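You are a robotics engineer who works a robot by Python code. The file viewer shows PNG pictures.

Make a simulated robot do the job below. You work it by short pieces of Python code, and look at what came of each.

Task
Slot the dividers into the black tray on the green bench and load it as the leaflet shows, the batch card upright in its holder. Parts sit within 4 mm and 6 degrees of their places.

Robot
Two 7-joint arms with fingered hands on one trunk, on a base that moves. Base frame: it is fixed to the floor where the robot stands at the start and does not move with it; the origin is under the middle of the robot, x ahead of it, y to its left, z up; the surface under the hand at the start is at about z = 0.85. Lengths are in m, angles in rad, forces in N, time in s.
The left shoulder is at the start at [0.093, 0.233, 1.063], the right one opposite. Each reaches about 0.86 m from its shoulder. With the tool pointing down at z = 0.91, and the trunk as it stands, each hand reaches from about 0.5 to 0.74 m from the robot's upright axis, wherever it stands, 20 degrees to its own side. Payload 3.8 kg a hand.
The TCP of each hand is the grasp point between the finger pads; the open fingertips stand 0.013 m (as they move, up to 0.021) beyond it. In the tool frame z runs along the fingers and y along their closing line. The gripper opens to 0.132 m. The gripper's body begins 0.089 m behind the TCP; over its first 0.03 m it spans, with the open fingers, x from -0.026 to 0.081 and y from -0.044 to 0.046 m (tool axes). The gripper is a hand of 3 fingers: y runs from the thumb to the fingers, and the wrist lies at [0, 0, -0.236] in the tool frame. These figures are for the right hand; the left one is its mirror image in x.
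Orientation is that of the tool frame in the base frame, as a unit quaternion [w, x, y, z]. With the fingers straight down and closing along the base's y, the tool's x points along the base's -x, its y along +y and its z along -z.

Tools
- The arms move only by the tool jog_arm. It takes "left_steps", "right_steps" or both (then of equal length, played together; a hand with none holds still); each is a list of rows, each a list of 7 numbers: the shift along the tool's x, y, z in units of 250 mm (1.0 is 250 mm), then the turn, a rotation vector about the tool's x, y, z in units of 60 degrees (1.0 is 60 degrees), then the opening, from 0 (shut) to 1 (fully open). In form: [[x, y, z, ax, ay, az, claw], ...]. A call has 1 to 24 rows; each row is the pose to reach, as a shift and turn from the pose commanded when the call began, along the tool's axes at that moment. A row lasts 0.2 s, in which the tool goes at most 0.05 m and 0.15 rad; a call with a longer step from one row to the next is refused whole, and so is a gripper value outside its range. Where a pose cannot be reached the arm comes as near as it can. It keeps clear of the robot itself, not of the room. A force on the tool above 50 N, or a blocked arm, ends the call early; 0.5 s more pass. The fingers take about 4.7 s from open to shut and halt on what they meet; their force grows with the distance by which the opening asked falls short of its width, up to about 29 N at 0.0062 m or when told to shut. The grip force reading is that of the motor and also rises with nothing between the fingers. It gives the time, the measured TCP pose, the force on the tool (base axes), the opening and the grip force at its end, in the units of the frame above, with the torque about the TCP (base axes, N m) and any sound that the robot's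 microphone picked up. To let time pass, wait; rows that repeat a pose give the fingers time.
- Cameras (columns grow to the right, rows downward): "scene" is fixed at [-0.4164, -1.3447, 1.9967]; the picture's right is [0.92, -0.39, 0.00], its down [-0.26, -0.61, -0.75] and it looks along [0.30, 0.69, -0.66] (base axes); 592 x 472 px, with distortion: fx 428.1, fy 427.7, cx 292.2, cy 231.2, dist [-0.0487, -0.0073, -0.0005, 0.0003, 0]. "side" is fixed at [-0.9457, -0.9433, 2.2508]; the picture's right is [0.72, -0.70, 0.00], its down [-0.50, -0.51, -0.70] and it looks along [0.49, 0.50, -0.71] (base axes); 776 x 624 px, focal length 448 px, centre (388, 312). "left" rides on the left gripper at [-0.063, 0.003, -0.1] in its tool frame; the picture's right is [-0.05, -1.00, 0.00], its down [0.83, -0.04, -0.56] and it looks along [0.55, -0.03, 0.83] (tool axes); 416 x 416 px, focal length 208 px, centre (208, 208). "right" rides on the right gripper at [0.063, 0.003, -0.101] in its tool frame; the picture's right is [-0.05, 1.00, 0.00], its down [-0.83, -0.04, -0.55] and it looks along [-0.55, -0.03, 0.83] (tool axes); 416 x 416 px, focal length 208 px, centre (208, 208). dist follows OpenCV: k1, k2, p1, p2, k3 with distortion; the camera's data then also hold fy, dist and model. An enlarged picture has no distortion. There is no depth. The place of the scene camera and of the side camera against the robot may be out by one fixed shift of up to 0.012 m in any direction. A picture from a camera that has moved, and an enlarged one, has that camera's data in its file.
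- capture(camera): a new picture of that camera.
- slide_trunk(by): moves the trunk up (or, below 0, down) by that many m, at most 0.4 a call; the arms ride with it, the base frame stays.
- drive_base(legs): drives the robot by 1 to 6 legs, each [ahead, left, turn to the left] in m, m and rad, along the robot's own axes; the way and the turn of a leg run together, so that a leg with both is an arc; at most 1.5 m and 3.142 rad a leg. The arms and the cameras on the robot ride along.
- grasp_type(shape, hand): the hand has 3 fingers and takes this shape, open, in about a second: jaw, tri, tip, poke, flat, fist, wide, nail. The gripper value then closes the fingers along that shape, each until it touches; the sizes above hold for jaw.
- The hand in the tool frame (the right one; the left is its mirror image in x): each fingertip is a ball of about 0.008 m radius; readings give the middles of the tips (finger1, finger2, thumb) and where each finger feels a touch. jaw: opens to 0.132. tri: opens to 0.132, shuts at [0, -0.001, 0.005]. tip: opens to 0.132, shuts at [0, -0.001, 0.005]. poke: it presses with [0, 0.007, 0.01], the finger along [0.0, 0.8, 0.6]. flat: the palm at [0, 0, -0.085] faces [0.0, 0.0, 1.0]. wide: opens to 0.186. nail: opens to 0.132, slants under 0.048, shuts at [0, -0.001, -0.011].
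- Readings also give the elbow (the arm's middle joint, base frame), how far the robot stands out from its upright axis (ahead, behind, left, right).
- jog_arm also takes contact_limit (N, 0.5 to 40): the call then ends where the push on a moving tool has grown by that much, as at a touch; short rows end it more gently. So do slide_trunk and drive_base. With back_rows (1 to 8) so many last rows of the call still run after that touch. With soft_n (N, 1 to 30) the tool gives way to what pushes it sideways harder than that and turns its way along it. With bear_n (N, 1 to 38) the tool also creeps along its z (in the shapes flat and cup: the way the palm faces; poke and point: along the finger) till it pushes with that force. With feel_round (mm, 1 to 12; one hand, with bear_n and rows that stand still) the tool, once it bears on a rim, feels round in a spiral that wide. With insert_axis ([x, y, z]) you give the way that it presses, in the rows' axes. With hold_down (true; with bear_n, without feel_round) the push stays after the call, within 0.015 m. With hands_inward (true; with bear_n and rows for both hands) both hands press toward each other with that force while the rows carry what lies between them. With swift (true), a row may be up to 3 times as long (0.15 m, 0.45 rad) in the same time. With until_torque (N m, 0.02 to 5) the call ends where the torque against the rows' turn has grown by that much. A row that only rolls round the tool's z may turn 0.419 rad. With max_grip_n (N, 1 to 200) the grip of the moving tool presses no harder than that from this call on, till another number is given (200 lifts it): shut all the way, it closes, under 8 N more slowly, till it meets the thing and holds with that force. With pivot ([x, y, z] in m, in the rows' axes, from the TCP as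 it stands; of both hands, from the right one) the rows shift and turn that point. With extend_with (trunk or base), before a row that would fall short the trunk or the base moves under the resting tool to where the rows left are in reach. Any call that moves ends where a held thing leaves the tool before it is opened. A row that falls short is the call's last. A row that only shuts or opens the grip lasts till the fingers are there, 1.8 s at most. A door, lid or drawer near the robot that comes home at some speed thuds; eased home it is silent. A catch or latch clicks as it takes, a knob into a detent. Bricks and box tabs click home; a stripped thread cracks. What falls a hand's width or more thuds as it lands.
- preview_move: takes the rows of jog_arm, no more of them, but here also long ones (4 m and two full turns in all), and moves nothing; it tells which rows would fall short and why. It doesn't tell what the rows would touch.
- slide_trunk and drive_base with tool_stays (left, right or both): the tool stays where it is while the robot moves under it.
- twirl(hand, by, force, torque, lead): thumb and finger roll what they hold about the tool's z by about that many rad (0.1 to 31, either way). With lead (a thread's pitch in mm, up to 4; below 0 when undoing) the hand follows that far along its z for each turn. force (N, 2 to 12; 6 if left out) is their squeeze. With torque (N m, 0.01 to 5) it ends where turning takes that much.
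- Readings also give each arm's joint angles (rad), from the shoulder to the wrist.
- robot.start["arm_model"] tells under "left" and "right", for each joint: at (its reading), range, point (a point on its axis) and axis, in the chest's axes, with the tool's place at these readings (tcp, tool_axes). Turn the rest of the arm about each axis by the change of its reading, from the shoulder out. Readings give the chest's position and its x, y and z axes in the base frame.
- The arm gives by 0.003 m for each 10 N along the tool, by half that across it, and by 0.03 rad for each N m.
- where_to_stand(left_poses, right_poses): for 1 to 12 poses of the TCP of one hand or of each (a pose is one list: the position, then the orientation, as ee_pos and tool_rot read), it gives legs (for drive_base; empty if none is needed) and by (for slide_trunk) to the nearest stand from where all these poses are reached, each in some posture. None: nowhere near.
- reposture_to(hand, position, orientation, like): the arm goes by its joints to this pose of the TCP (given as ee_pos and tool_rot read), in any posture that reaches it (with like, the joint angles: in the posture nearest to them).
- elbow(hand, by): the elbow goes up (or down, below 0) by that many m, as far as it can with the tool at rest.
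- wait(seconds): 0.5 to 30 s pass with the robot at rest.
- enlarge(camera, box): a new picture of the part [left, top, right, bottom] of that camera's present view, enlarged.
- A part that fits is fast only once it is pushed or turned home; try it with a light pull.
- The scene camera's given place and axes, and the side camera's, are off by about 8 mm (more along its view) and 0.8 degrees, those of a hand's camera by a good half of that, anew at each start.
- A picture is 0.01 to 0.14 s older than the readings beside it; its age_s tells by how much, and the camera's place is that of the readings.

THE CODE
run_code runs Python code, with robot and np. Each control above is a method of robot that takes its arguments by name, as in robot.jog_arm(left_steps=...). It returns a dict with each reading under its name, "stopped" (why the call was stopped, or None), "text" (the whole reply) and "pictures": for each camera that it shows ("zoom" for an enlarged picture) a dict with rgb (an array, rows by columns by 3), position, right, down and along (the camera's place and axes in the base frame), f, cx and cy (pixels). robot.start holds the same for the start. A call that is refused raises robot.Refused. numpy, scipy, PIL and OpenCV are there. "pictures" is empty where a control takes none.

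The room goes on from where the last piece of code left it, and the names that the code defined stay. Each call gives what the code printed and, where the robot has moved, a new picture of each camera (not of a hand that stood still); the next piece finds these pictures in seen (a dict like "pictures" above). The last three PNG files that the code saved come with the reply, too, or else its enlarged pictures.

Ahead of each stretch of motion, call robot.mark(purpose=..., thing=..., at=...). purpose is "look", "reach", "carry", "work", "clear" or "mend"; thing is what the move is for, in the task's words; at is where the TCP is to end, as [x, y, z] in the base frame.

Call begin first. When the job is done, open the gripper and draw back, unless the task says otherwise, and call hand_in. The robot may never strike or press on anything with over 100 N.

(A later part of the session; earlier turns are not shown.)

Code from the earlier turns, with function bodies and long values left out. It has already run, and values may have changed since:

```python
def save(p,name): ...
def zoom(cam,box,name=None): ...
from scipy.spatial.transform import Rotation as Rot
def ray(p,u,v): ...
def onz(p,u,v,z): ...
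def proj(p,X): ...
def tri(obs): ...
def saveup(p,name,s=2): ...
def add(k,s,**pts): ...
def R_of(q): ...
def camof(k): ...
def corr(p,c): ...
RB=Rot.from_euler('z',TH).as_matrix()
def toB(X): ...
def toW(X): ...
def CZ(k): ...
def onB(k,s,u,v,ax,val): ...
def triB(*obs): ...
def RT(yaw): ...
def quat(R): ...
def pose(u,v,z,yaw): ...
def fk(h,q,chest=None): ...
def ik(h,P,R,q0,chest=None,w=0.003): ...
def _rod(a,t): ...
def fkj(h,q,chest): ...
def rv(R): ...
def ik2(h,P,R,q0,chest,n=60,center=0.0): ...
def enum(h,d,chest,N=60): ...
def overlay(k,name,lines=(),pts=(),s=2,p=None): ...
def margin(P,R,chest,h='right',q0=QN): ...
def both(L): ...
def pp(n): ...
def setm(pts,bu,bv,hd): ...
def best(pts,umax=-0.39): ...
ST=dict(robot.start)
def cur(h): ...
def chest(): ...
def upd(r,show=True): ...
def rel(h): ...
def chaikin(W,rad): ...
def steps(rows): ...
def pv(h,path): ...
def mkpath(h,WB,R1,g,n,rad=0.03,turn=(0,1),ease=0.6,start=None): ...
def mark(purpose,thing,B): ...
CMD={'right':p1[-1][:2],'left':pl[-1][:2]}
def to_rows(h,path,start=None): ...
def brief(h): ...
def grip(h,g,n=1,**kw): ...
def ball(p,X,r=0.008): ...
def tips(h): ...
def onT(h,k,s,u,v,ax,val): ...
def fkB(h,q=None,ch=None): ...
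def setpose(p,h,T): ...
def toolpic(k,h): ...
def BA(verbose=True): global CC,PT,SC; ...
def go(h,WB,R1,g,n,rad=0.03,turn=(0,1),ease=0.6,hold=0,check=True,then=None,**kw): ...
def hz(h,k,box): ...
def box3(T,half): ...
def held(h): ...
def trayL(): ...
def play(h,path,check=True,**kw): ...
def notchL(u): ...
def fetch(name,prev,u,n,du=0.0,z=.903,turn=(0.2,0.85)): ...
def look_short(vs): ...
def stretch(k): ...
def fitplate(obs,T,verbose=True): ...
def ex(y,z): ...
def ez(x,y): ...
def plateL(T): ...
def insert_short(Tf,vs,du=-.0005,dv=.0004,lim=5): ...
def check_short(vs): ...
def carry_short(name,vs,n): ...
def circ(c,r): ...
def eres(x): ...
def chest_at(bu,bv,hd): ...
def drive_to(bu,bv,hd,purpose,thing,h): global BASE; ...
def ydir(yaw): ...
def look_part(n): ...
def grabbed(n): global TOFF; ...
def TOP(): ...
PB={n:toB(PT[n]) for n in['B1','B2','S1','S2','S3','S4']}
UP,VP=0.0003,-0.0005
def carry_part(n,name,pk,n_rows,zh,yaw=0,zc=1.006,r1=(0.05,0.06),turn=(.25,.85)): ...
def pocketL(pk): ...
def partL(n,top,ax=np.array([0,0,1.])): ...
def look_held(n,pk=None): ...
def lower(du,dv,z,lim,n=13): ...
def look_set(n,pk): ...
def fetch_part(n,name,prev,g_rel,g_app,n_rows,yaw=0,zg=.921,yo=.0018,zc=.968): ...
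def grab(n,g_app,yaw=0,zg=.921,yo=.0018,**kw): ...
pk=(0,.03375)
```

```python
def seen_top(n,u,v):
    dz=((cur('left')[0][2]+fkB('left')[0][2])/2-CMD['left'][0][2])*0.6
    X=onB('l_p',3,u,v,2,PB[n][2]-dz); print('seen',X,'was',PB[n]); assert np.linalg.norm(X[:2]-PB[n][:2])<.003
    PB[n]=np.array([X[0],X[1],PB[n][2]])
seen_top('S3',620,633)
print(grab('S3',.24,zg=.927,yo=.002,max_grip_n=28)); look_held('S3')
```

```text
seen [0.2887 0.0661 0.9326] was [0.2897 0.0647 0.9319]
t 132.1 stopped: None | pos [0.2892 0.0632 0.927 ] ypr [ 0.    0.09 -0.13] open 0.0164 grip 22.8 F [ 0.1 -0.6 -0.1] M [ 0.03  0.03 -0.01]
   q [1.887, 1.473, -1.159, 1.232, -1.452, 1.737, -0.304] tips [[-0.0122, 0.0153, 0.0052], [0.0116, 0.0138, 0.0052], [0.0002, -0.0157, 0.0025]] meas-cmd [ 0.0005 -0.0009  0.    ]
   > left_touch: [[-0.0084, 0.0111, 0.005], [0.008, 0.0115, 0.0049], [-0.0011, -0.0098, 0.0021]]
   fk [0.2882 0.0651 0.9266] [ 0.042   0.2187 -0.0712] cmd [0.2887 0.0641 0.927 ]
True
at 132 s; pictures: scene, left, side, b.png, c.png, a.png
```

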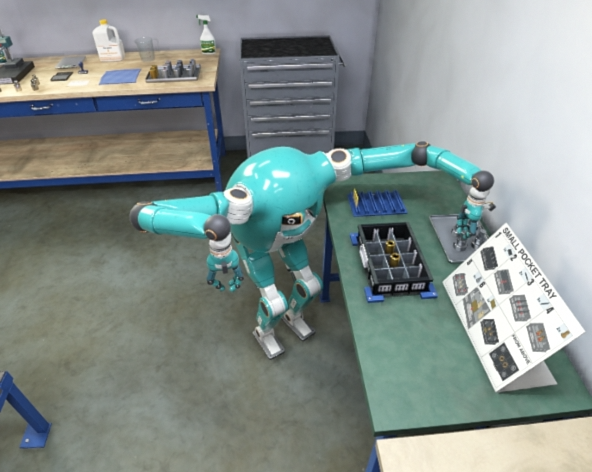

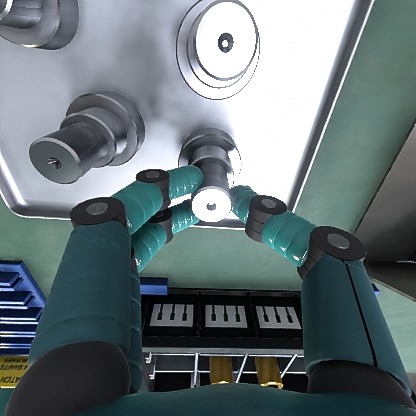

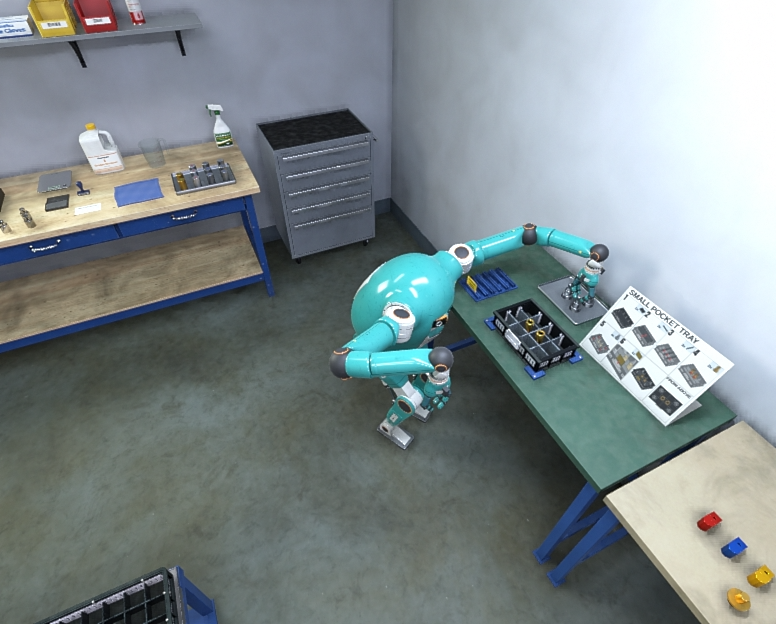

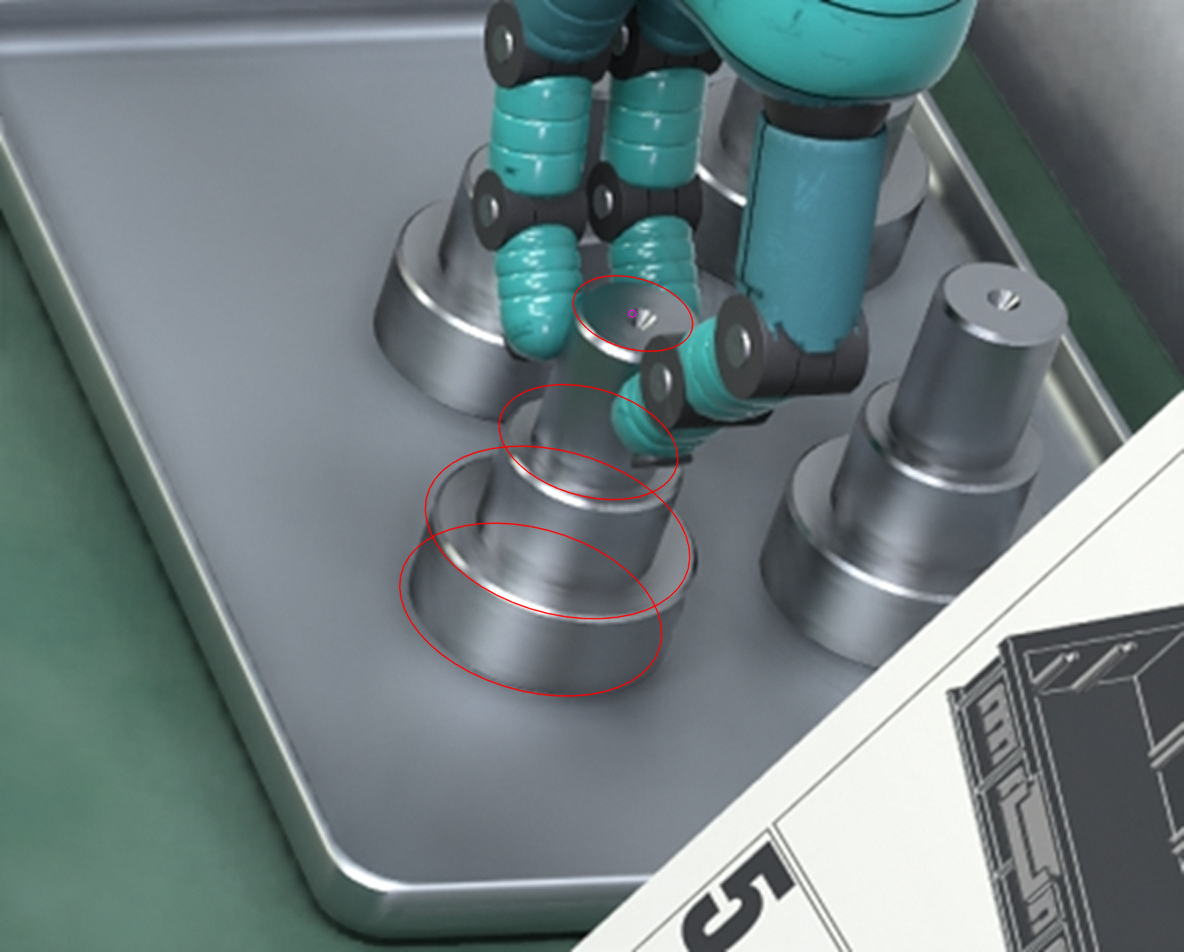

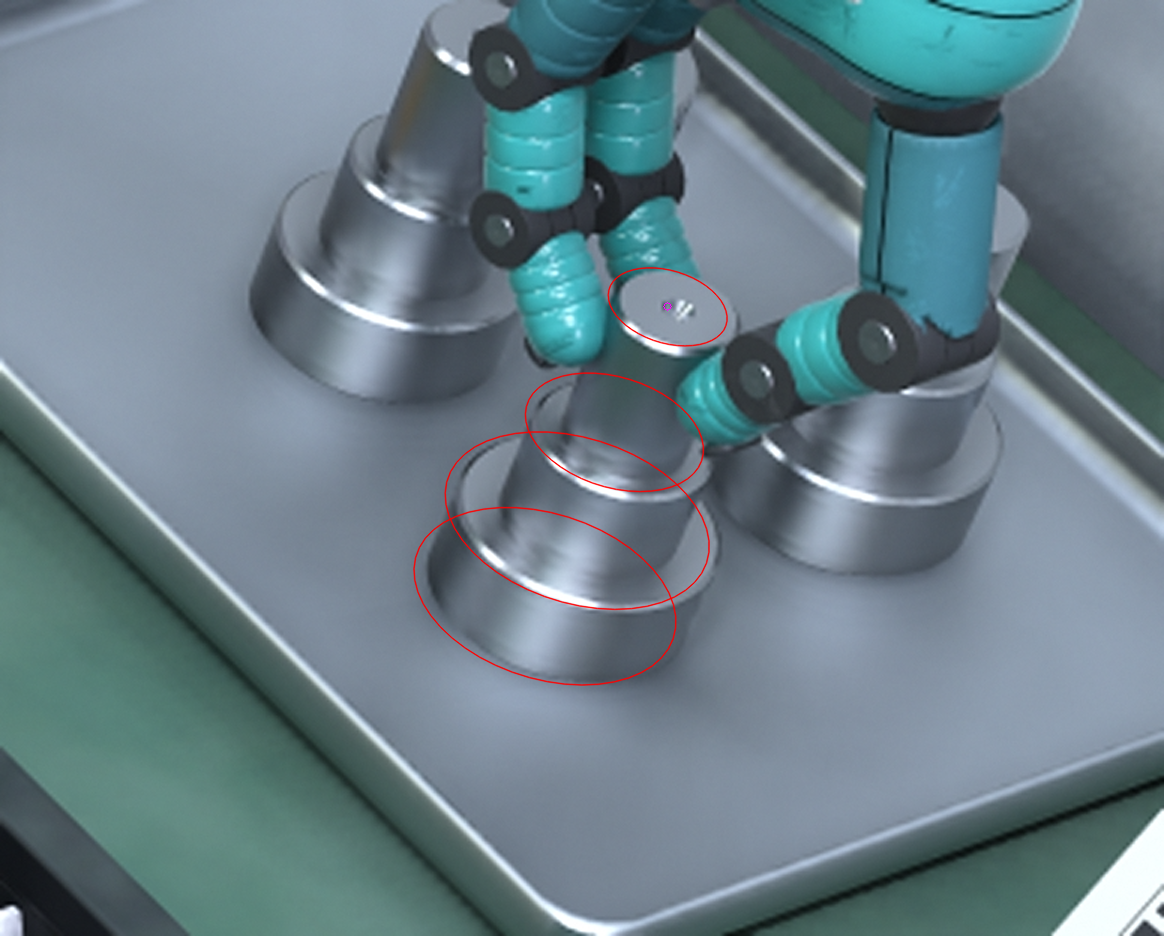

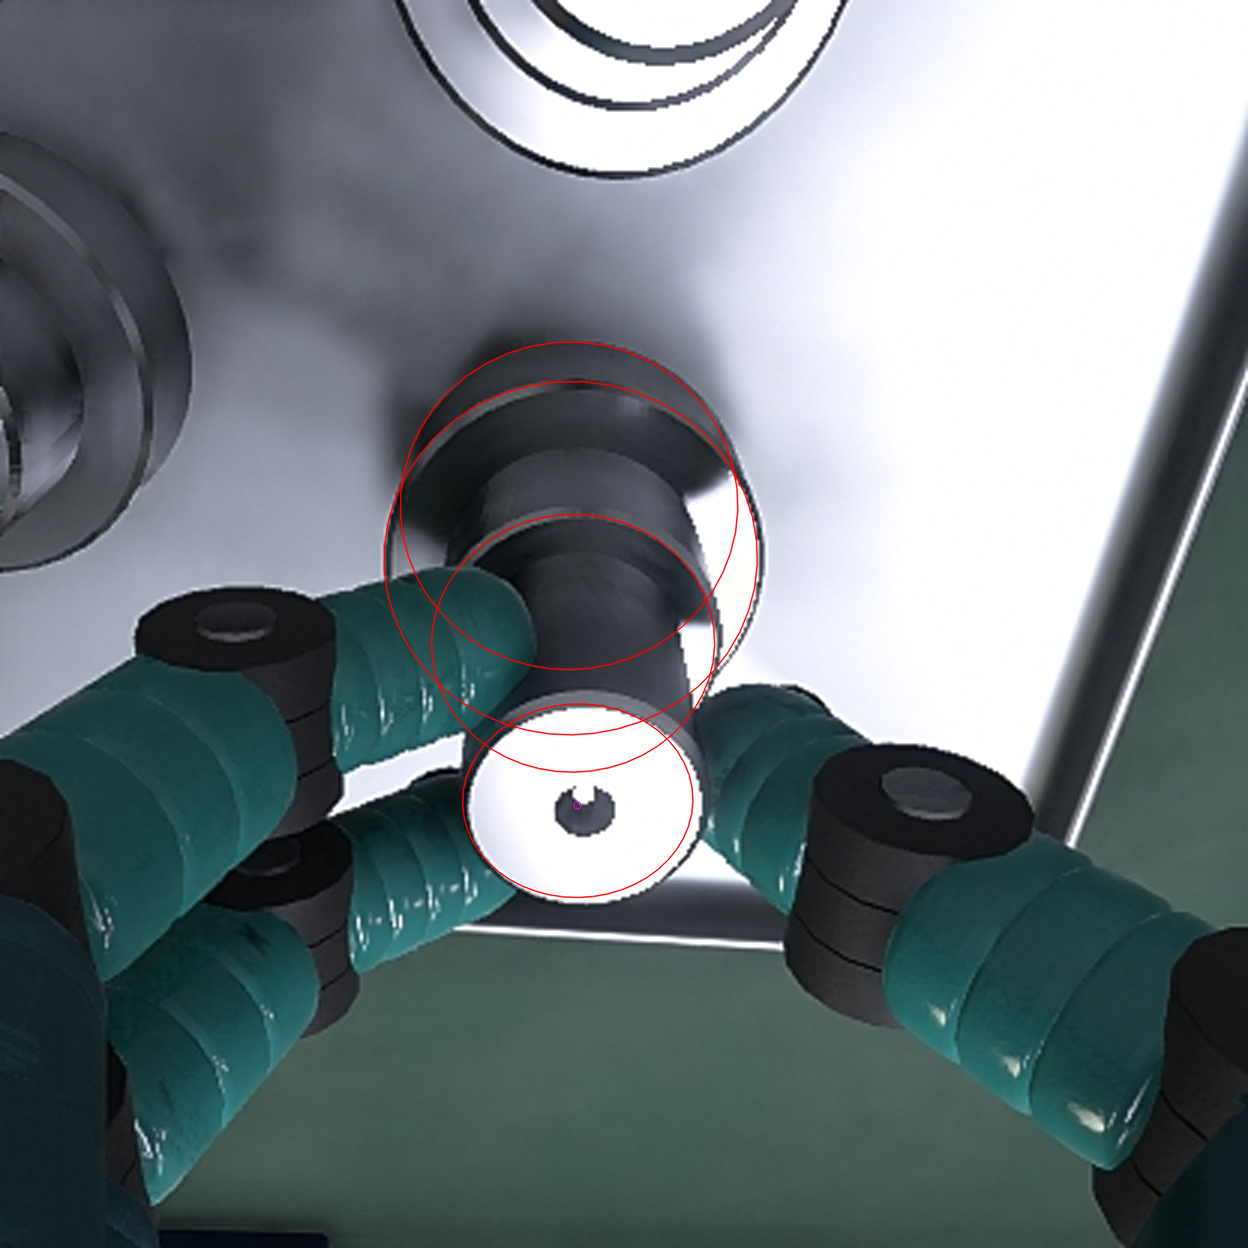

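```python
def carry_part(n,name,pk,n_rows,zh,yaw=0,zc=1.006,r1=(0.05,0.06),turn=(.25,.85)):
    c=toB(CMD['left'][0]); off=(RT(yaw)@TOFF)@RB; u,v=UP+pk[0]-off[0],VP+pk[1]-off[1]
    mark('carry',name,[u,v,c[2]+.001])
    go('left',[[c[0],c[1],zc],[u,v,zc],[u,v,zh]],RT(yaw),0.0,n_rows,rad=[r1,(0.035,0.03)],turn=turn,hold=1)
pk=(-.0585,-.1016)
carry_part('S3','first shaft',pk,20,1.004,zc=1.016,r1=(.06,.08)); look_held('S3',pk)
```

```text
t 136.6 stopped: None | pos [-0.0574 -0.1044  1.0042] ypr [-0.    0.11 -0.02] open 0.0146 grip 28.1 F [ 0.3  1.2 -5.6] M [-0.03  0.02  0.03]
   q [2.316, 0.864, -1.286, 1.403, -1.272, 1.784, 0.569] tips [[-0.0122, 0.0153, 0.0052], [0.0116, 0.0138, 0.0052], [0.0005, -0.0151, 0.0034]] meas-cmd [ 0.0008 -0.0003  0.0002]
   > left_touch: [[-0.0084, 0.0109, 0.0056], [0.0081, 0.0104, 0.0038], [-0.0008, -0.0103, 0.0041]]
   fk [-0.0578 -0.1036  1.0044] [0.0883 0.253  0.0143] cmd [-0.0582 -0.1041  1.004 ]
at 137 s; pictures: scene, left, side, b.png, c.png, a.png
```

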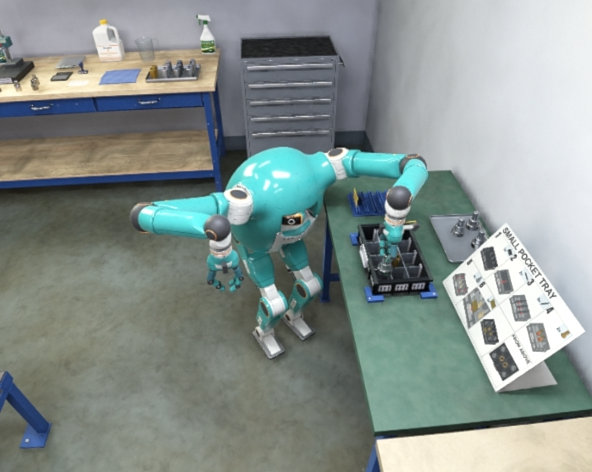

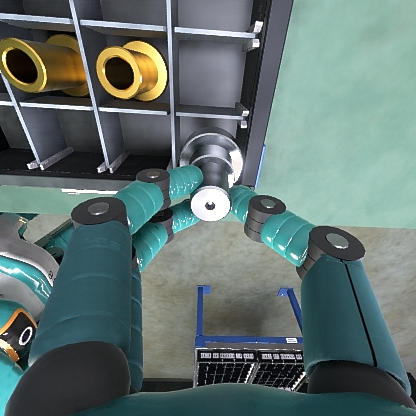

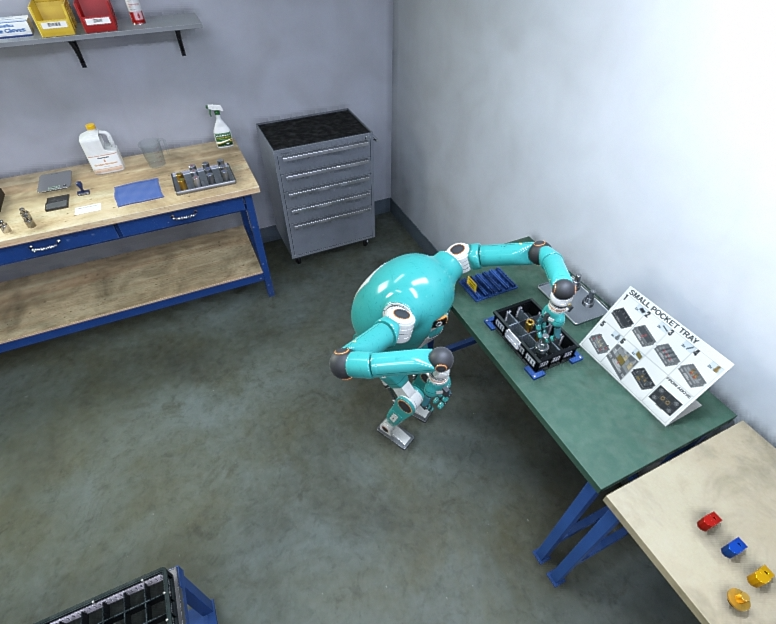

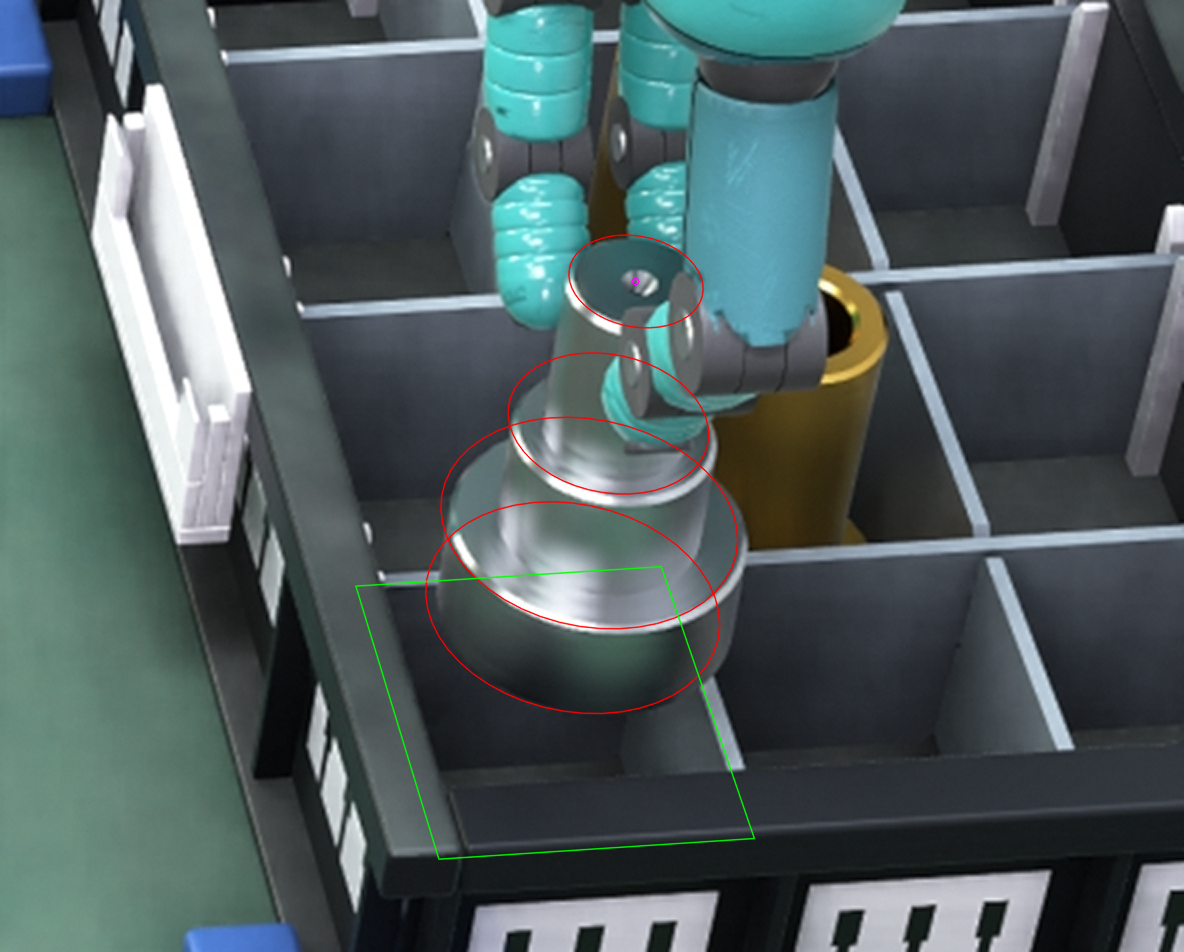

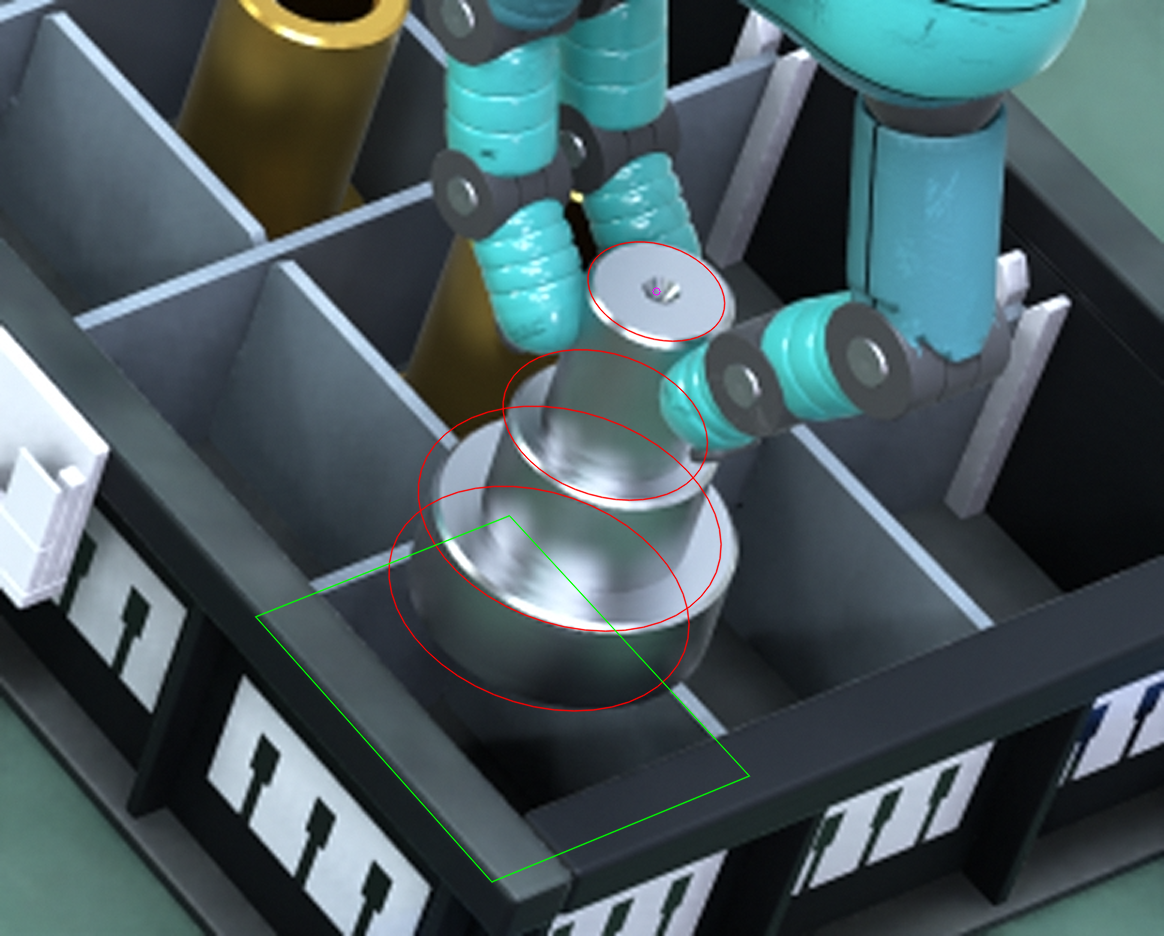

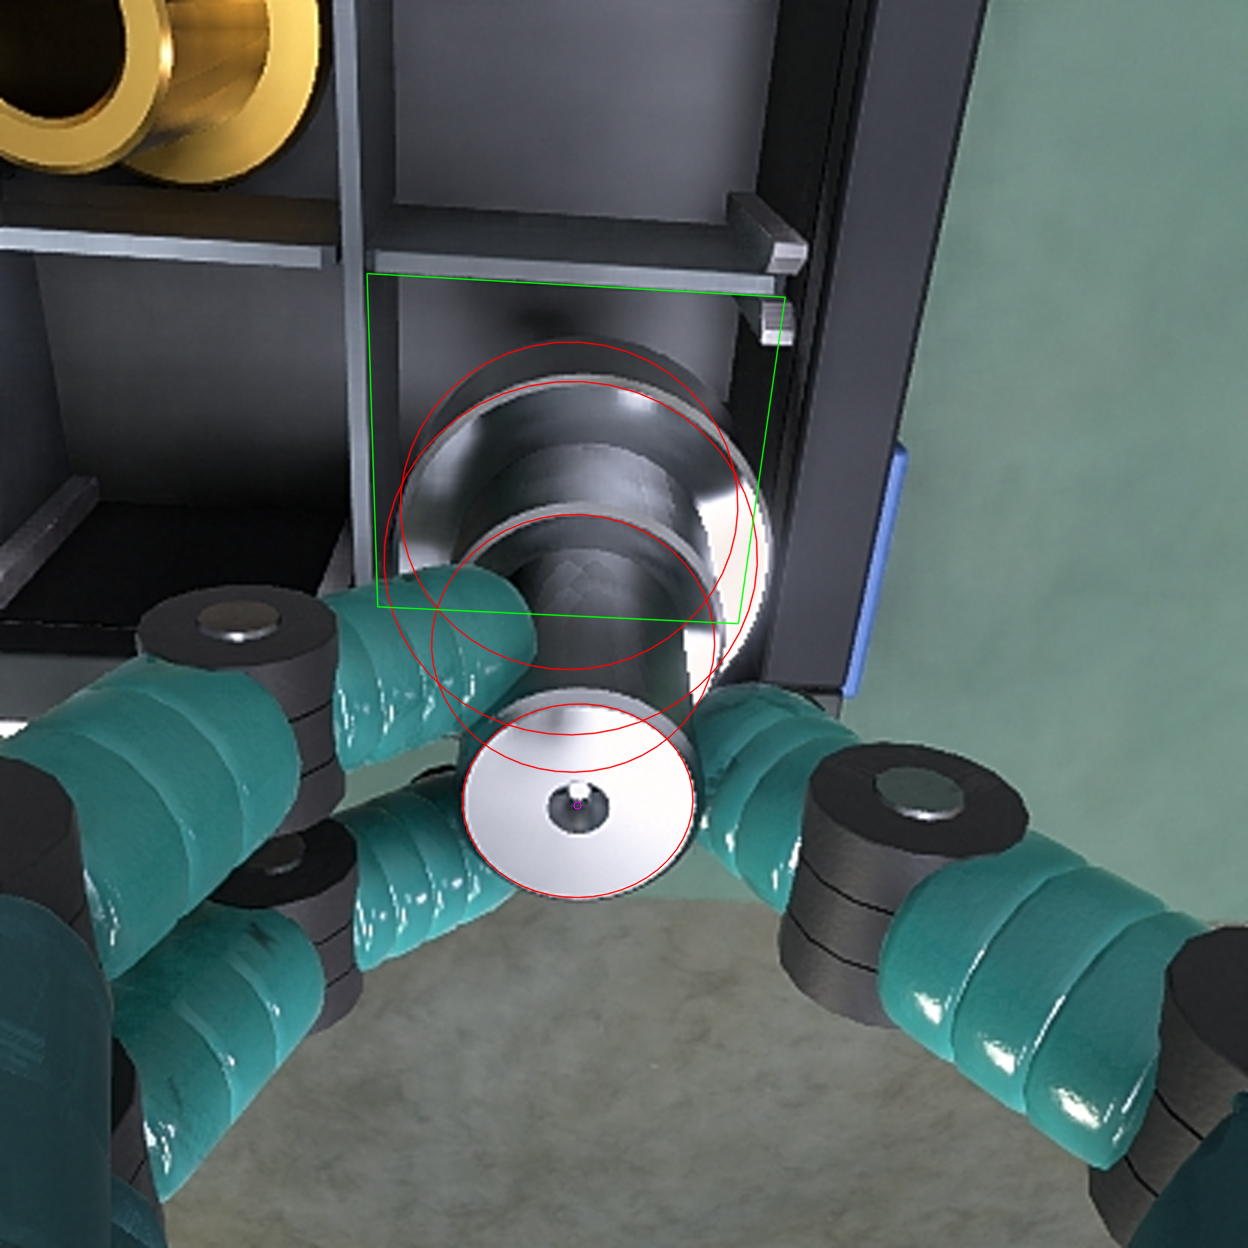

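```python
def tilt(R,a,b=0): return RB@Rot.from_rotvec(np.radians([a,b,0])).as_matrix()@RB.T@R
def lower(du,dv,z,lim,n=13,a=0,b=0):
    c=toB(CMD['left'][0]); R1=tilt(CMD['left'][1],a,b)
    p=mkpath('left',[[c[0]+du,c[1]+dv,c[2]-.003]],R1,0.0,1,start=CMD['left'])
    p+=mkpath('left',[[c[0]+du,c[1]+dv,z]],R1,0.0,n,start=p[-1][:2],ease=.2)
    return play('left',p,contact_limit=lim)
lower(-.0007,.0003,.924,6.5,n=16,a=1.6,b=.4); look_set('S3',pk)
```

```text
t 140.3 stopped: None | pos [-0.0593 -0.1049  0.926 ] ypr [0.1  0.61 1.53] open 0.0152 grip 27.6 F [ 0.8 -1.4  0.2] M [-0.03 -0.01  0.02]
   q [2.199, 0.862, -1.344, 1.487, -1.328, 1.66, 0.597] tips [[-0.0122, 0.0153, 0.0052], [0.0116, 0.0138, 0.0052], [0.0005, -0.0151, 0.0034]] meas-cmd [-0.0004 -0.0011  0.002 ]
   > left_touch: [[-0.0085, 0.0112, 0.0048], [0.0084, 0.0109, 0.0059], [-0.0014, -0.0101, 0.0025]]
   fk [-0.0594 -0.1046  0.9268] [0.1564 0.5909 1.4916] cmd [-0.0589 -0.1038  0.924 ]
at 140 s; pictures: scene, left, side, c.png, a.png
```

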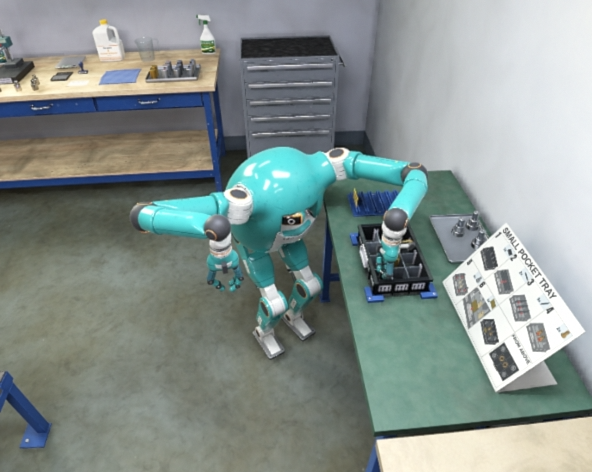

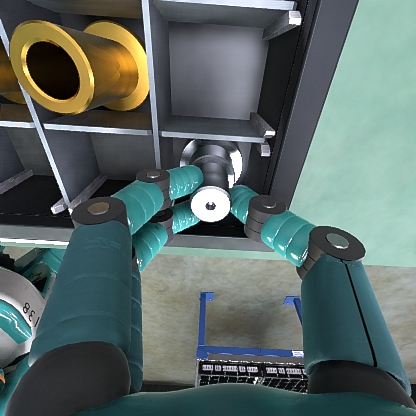

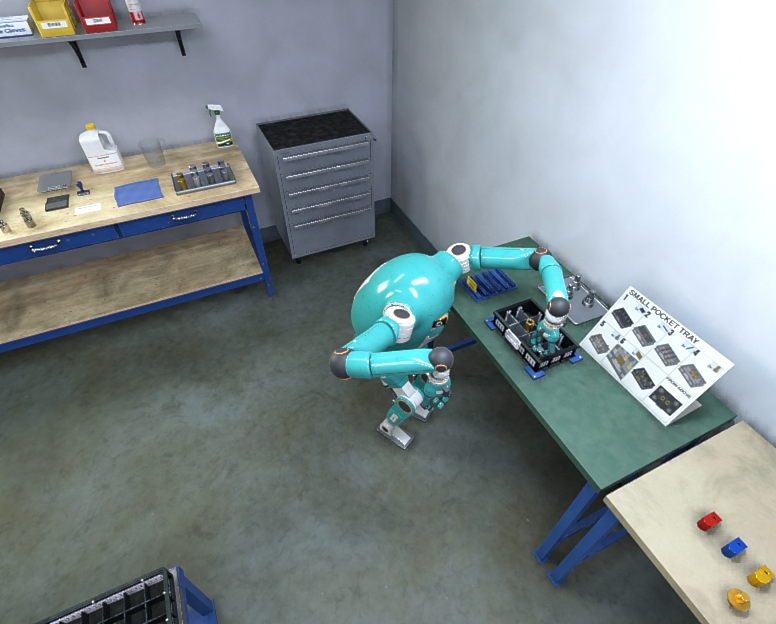

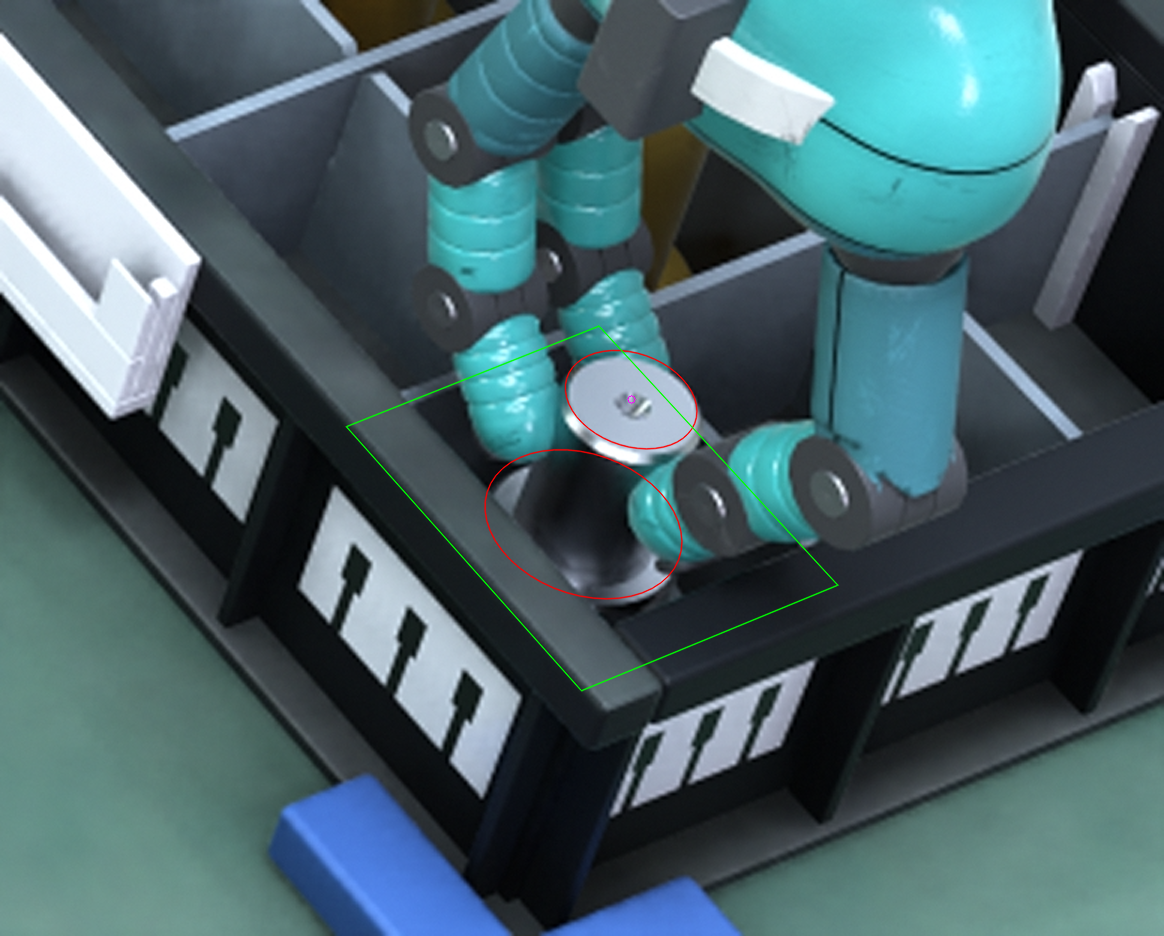

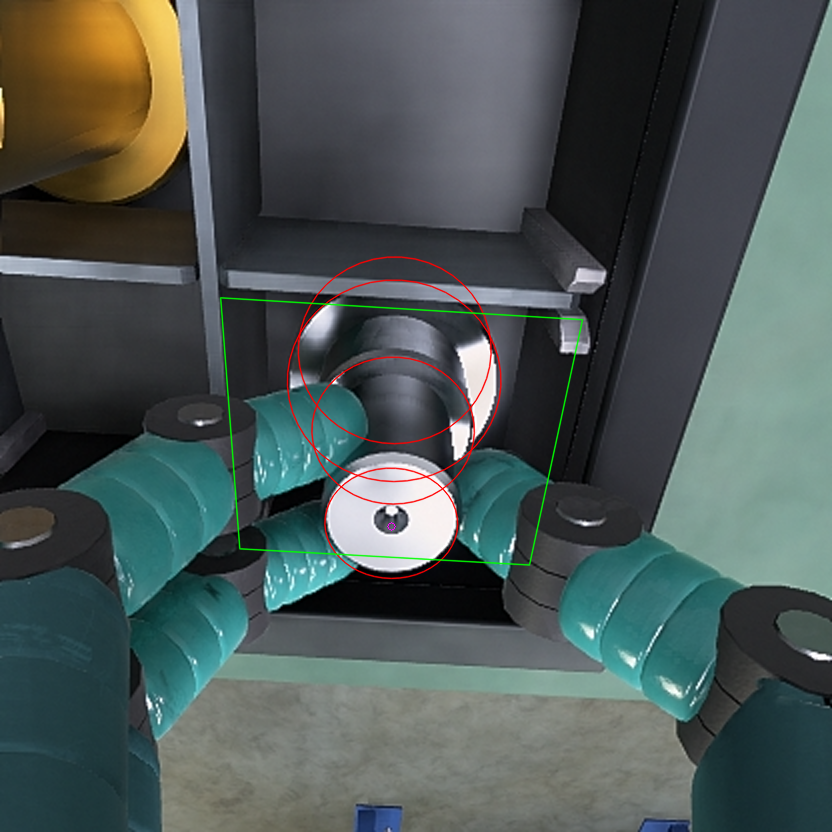

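```python
for n in['S1','S2','S4']: PB[n]=PB[n]+[0,.0005,0]
fetch_part('S1','second shaft','first shaft',.178,.24,18,zg=.928,yo=.002,zc=.97)
```

```text
t 141.7 stopped: None | pos [-0.0592 -0.1048  0.9264] ypr [-0.01  0.6   1.53] open 0.0212 grip 0.0 F [0.2 0.8 0.8] M [ 0.   -0.03  0.04]
   q [2.201, 0.862, -1.342, 1.485, -1.328, 1.662, 0.595] tips [[-0.0112, 0.019, 0.0045], [0.0119, 0.0182, 0.0048], [-0.0001, -0.0184, 0.0046]] meas-cmd [-0.0003 -0.001   0.0024]
   > left_mean force: [0.25, 0.64, -0.75]
   > left_touch: [-, -, [-0.0009, -0.0313, 0.0006]]
   > right_mean force: [0.31, -0.26, -0.2]
t 145.7 stopped: None | pos [0.3109 0.1416 0.9506] ypr [0.11 0.13 0.09] open 0.0312 grip 0.1 F [-0.2 -0.7 -0.1] M [0.   0.   0.02]
   q [1.988, 1.689, -1.311, 1.33, -1.361, 1.73, -0.403] tips [[-0.0118, 0.0234, 0.0044], [0.0121, 0.0235, 0.006], [-0.0003, -0.0244, 0.0035]] meas-cmd [ 0.      0.0009 -0.0022]
   fk [0.31   0.1417 0.9523] [0.1341 0.1331 0.0766] cmd [0.3108 0.1408 0.9528]
at 146 s; pictures: scene, left, side, a.png
```

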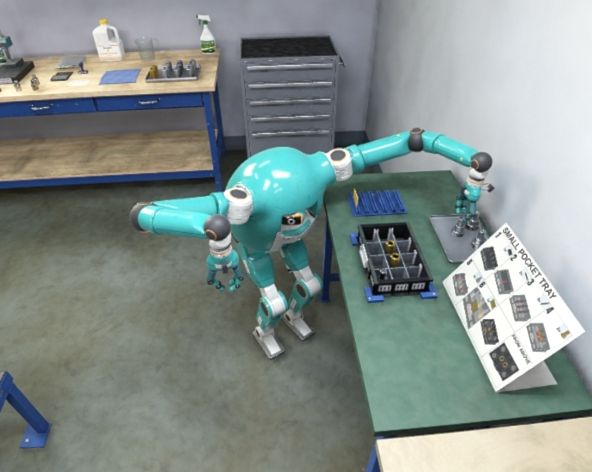

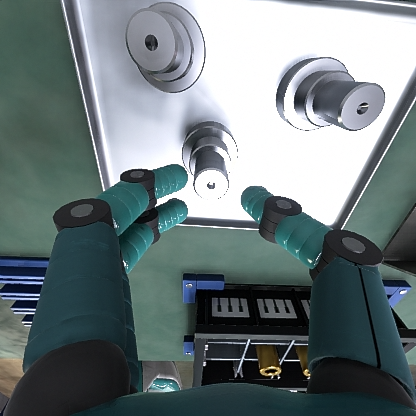

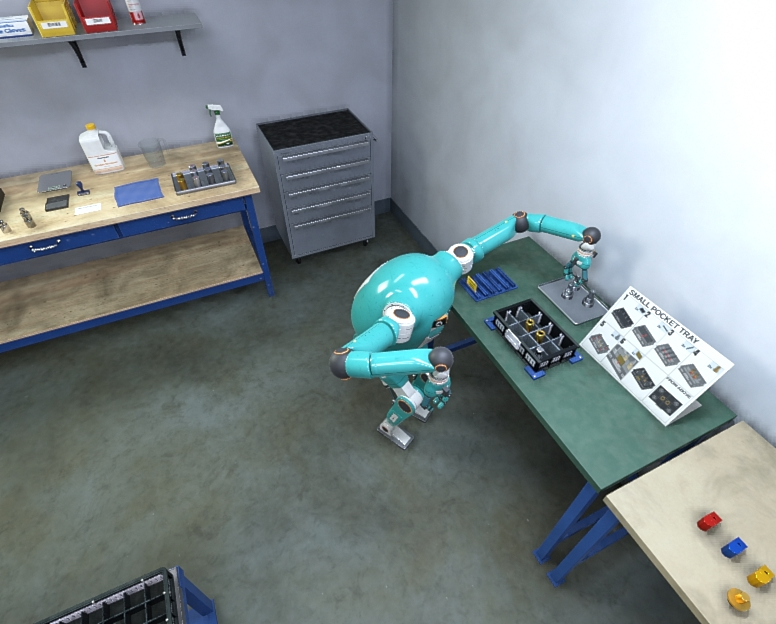

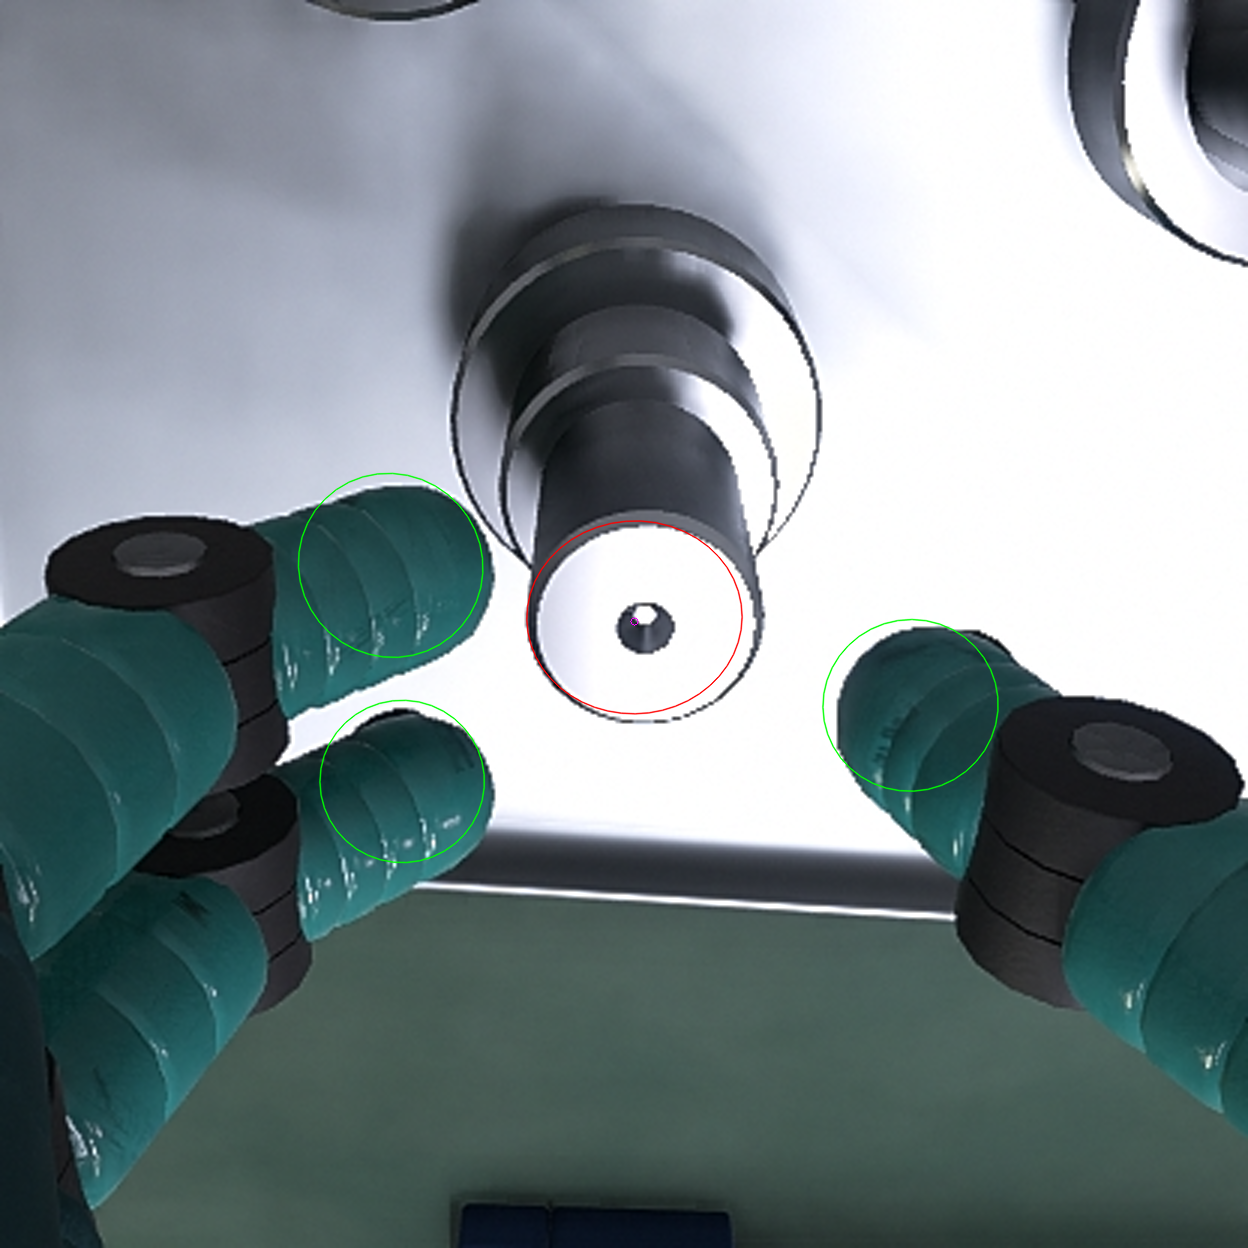

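```python
def carry_part(n,name,pk,n_rows,zh,yaw=0,zc=1.006,r1=(0.05,0.06),turn=(.25,.85),a=0,via=None):
    c=toB(CMD['left'][0]); R1=tilt(RT(yaw),a); off=(RT(yaw)@TOFF)@RB; u,v=UP+pk[0]-off[0],VP+pk[1]-off[1]
    mark('carry',name,[u,v,c[2]+.001])
    if via is None: W=[[c[0],c[1],zc],[u,v,zc],[u,v,zh]]; rad=[r1,(0.035,0.03)]
    else: W=via+[[u,v,zc],[u,v,zh]]; rad=[r1,.05,(0.035,0.03)]
    go('left',W,R1,0.0,n_rows,rad=rad,turn=turn,hold=1)
seen_top('S1',645,628)
assert grab('S1',.24,zg=.9285,yo=.002)
pk=(-.0585,.1016)
carry_part('S1','second shaft',pk,20,1.005,zc=1.017,r1=(.06,.08),a=1.5); look_held('S1',pk)
```

```text
seen [0.3106 0.1417 0.9326] was [0.3108 0.1428 0.9318]
t 148.5 stopped: None | pos [0.3119 0.1405 0.9265] ypr [0.11 0.15 0.21] open 0.0151 grip 28.2 F [0.1 0.6 0.1] M [0.09 0.03 0.03]
   q [1.937, 1.689, -1.321, 1.353, -1.356, 1.669, -0.396] tips [[-0.0117, 0.0146, 0.0054], [0.012, 0.0165, 0.0041], [0.0008, -0.0146, 0.0033]] meas-cmd [ 0.0013  0.0008 -0.002 ]
   > left_touch: [[-0.0077, 0.0117, 0.0049], [0.0079, 0.0125, 0.0051], [0.0012, -0.0088, 0.0037]]
   fk [0.3105 0.1397 0.928 ] [0.1114 0.1477 0.2327] cmd [0.3106 0.1397 0.9285]
t 152.9 stopped: None | pos [-0.0585  0.0992  1.0052] ypr [-0.    0.15  1.6 ] open 0.0151 grip 28.3 F [-0.1  0.4 -6.3] M [-0.01  0.01  0.02]
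   q [2.309, 1.37, -1.171, 2.178, -1.009, 1.744, 0.874] tips [[-0.0117, 0.0146, 0.0054], [0.012, 0.0165, 0.0041], [0.0008, -0.0146, 0.0033]] meas-cmd [-0.0003  0.0001  0.0002]
   > left_touch: [[-0.0084, 0.0109, 0.0052], [0.008, 0.0117, 0.0051], [0.001, -0.0087, 0.0035]]
   fk [-0.0586  0.098   1.0068] [0.1011 0.2396 1.5411] cmd [-0.0582  0.0991  1.005 ]
at 153 s; pictures: scene, left, side, b.png, c.png, a.png
```

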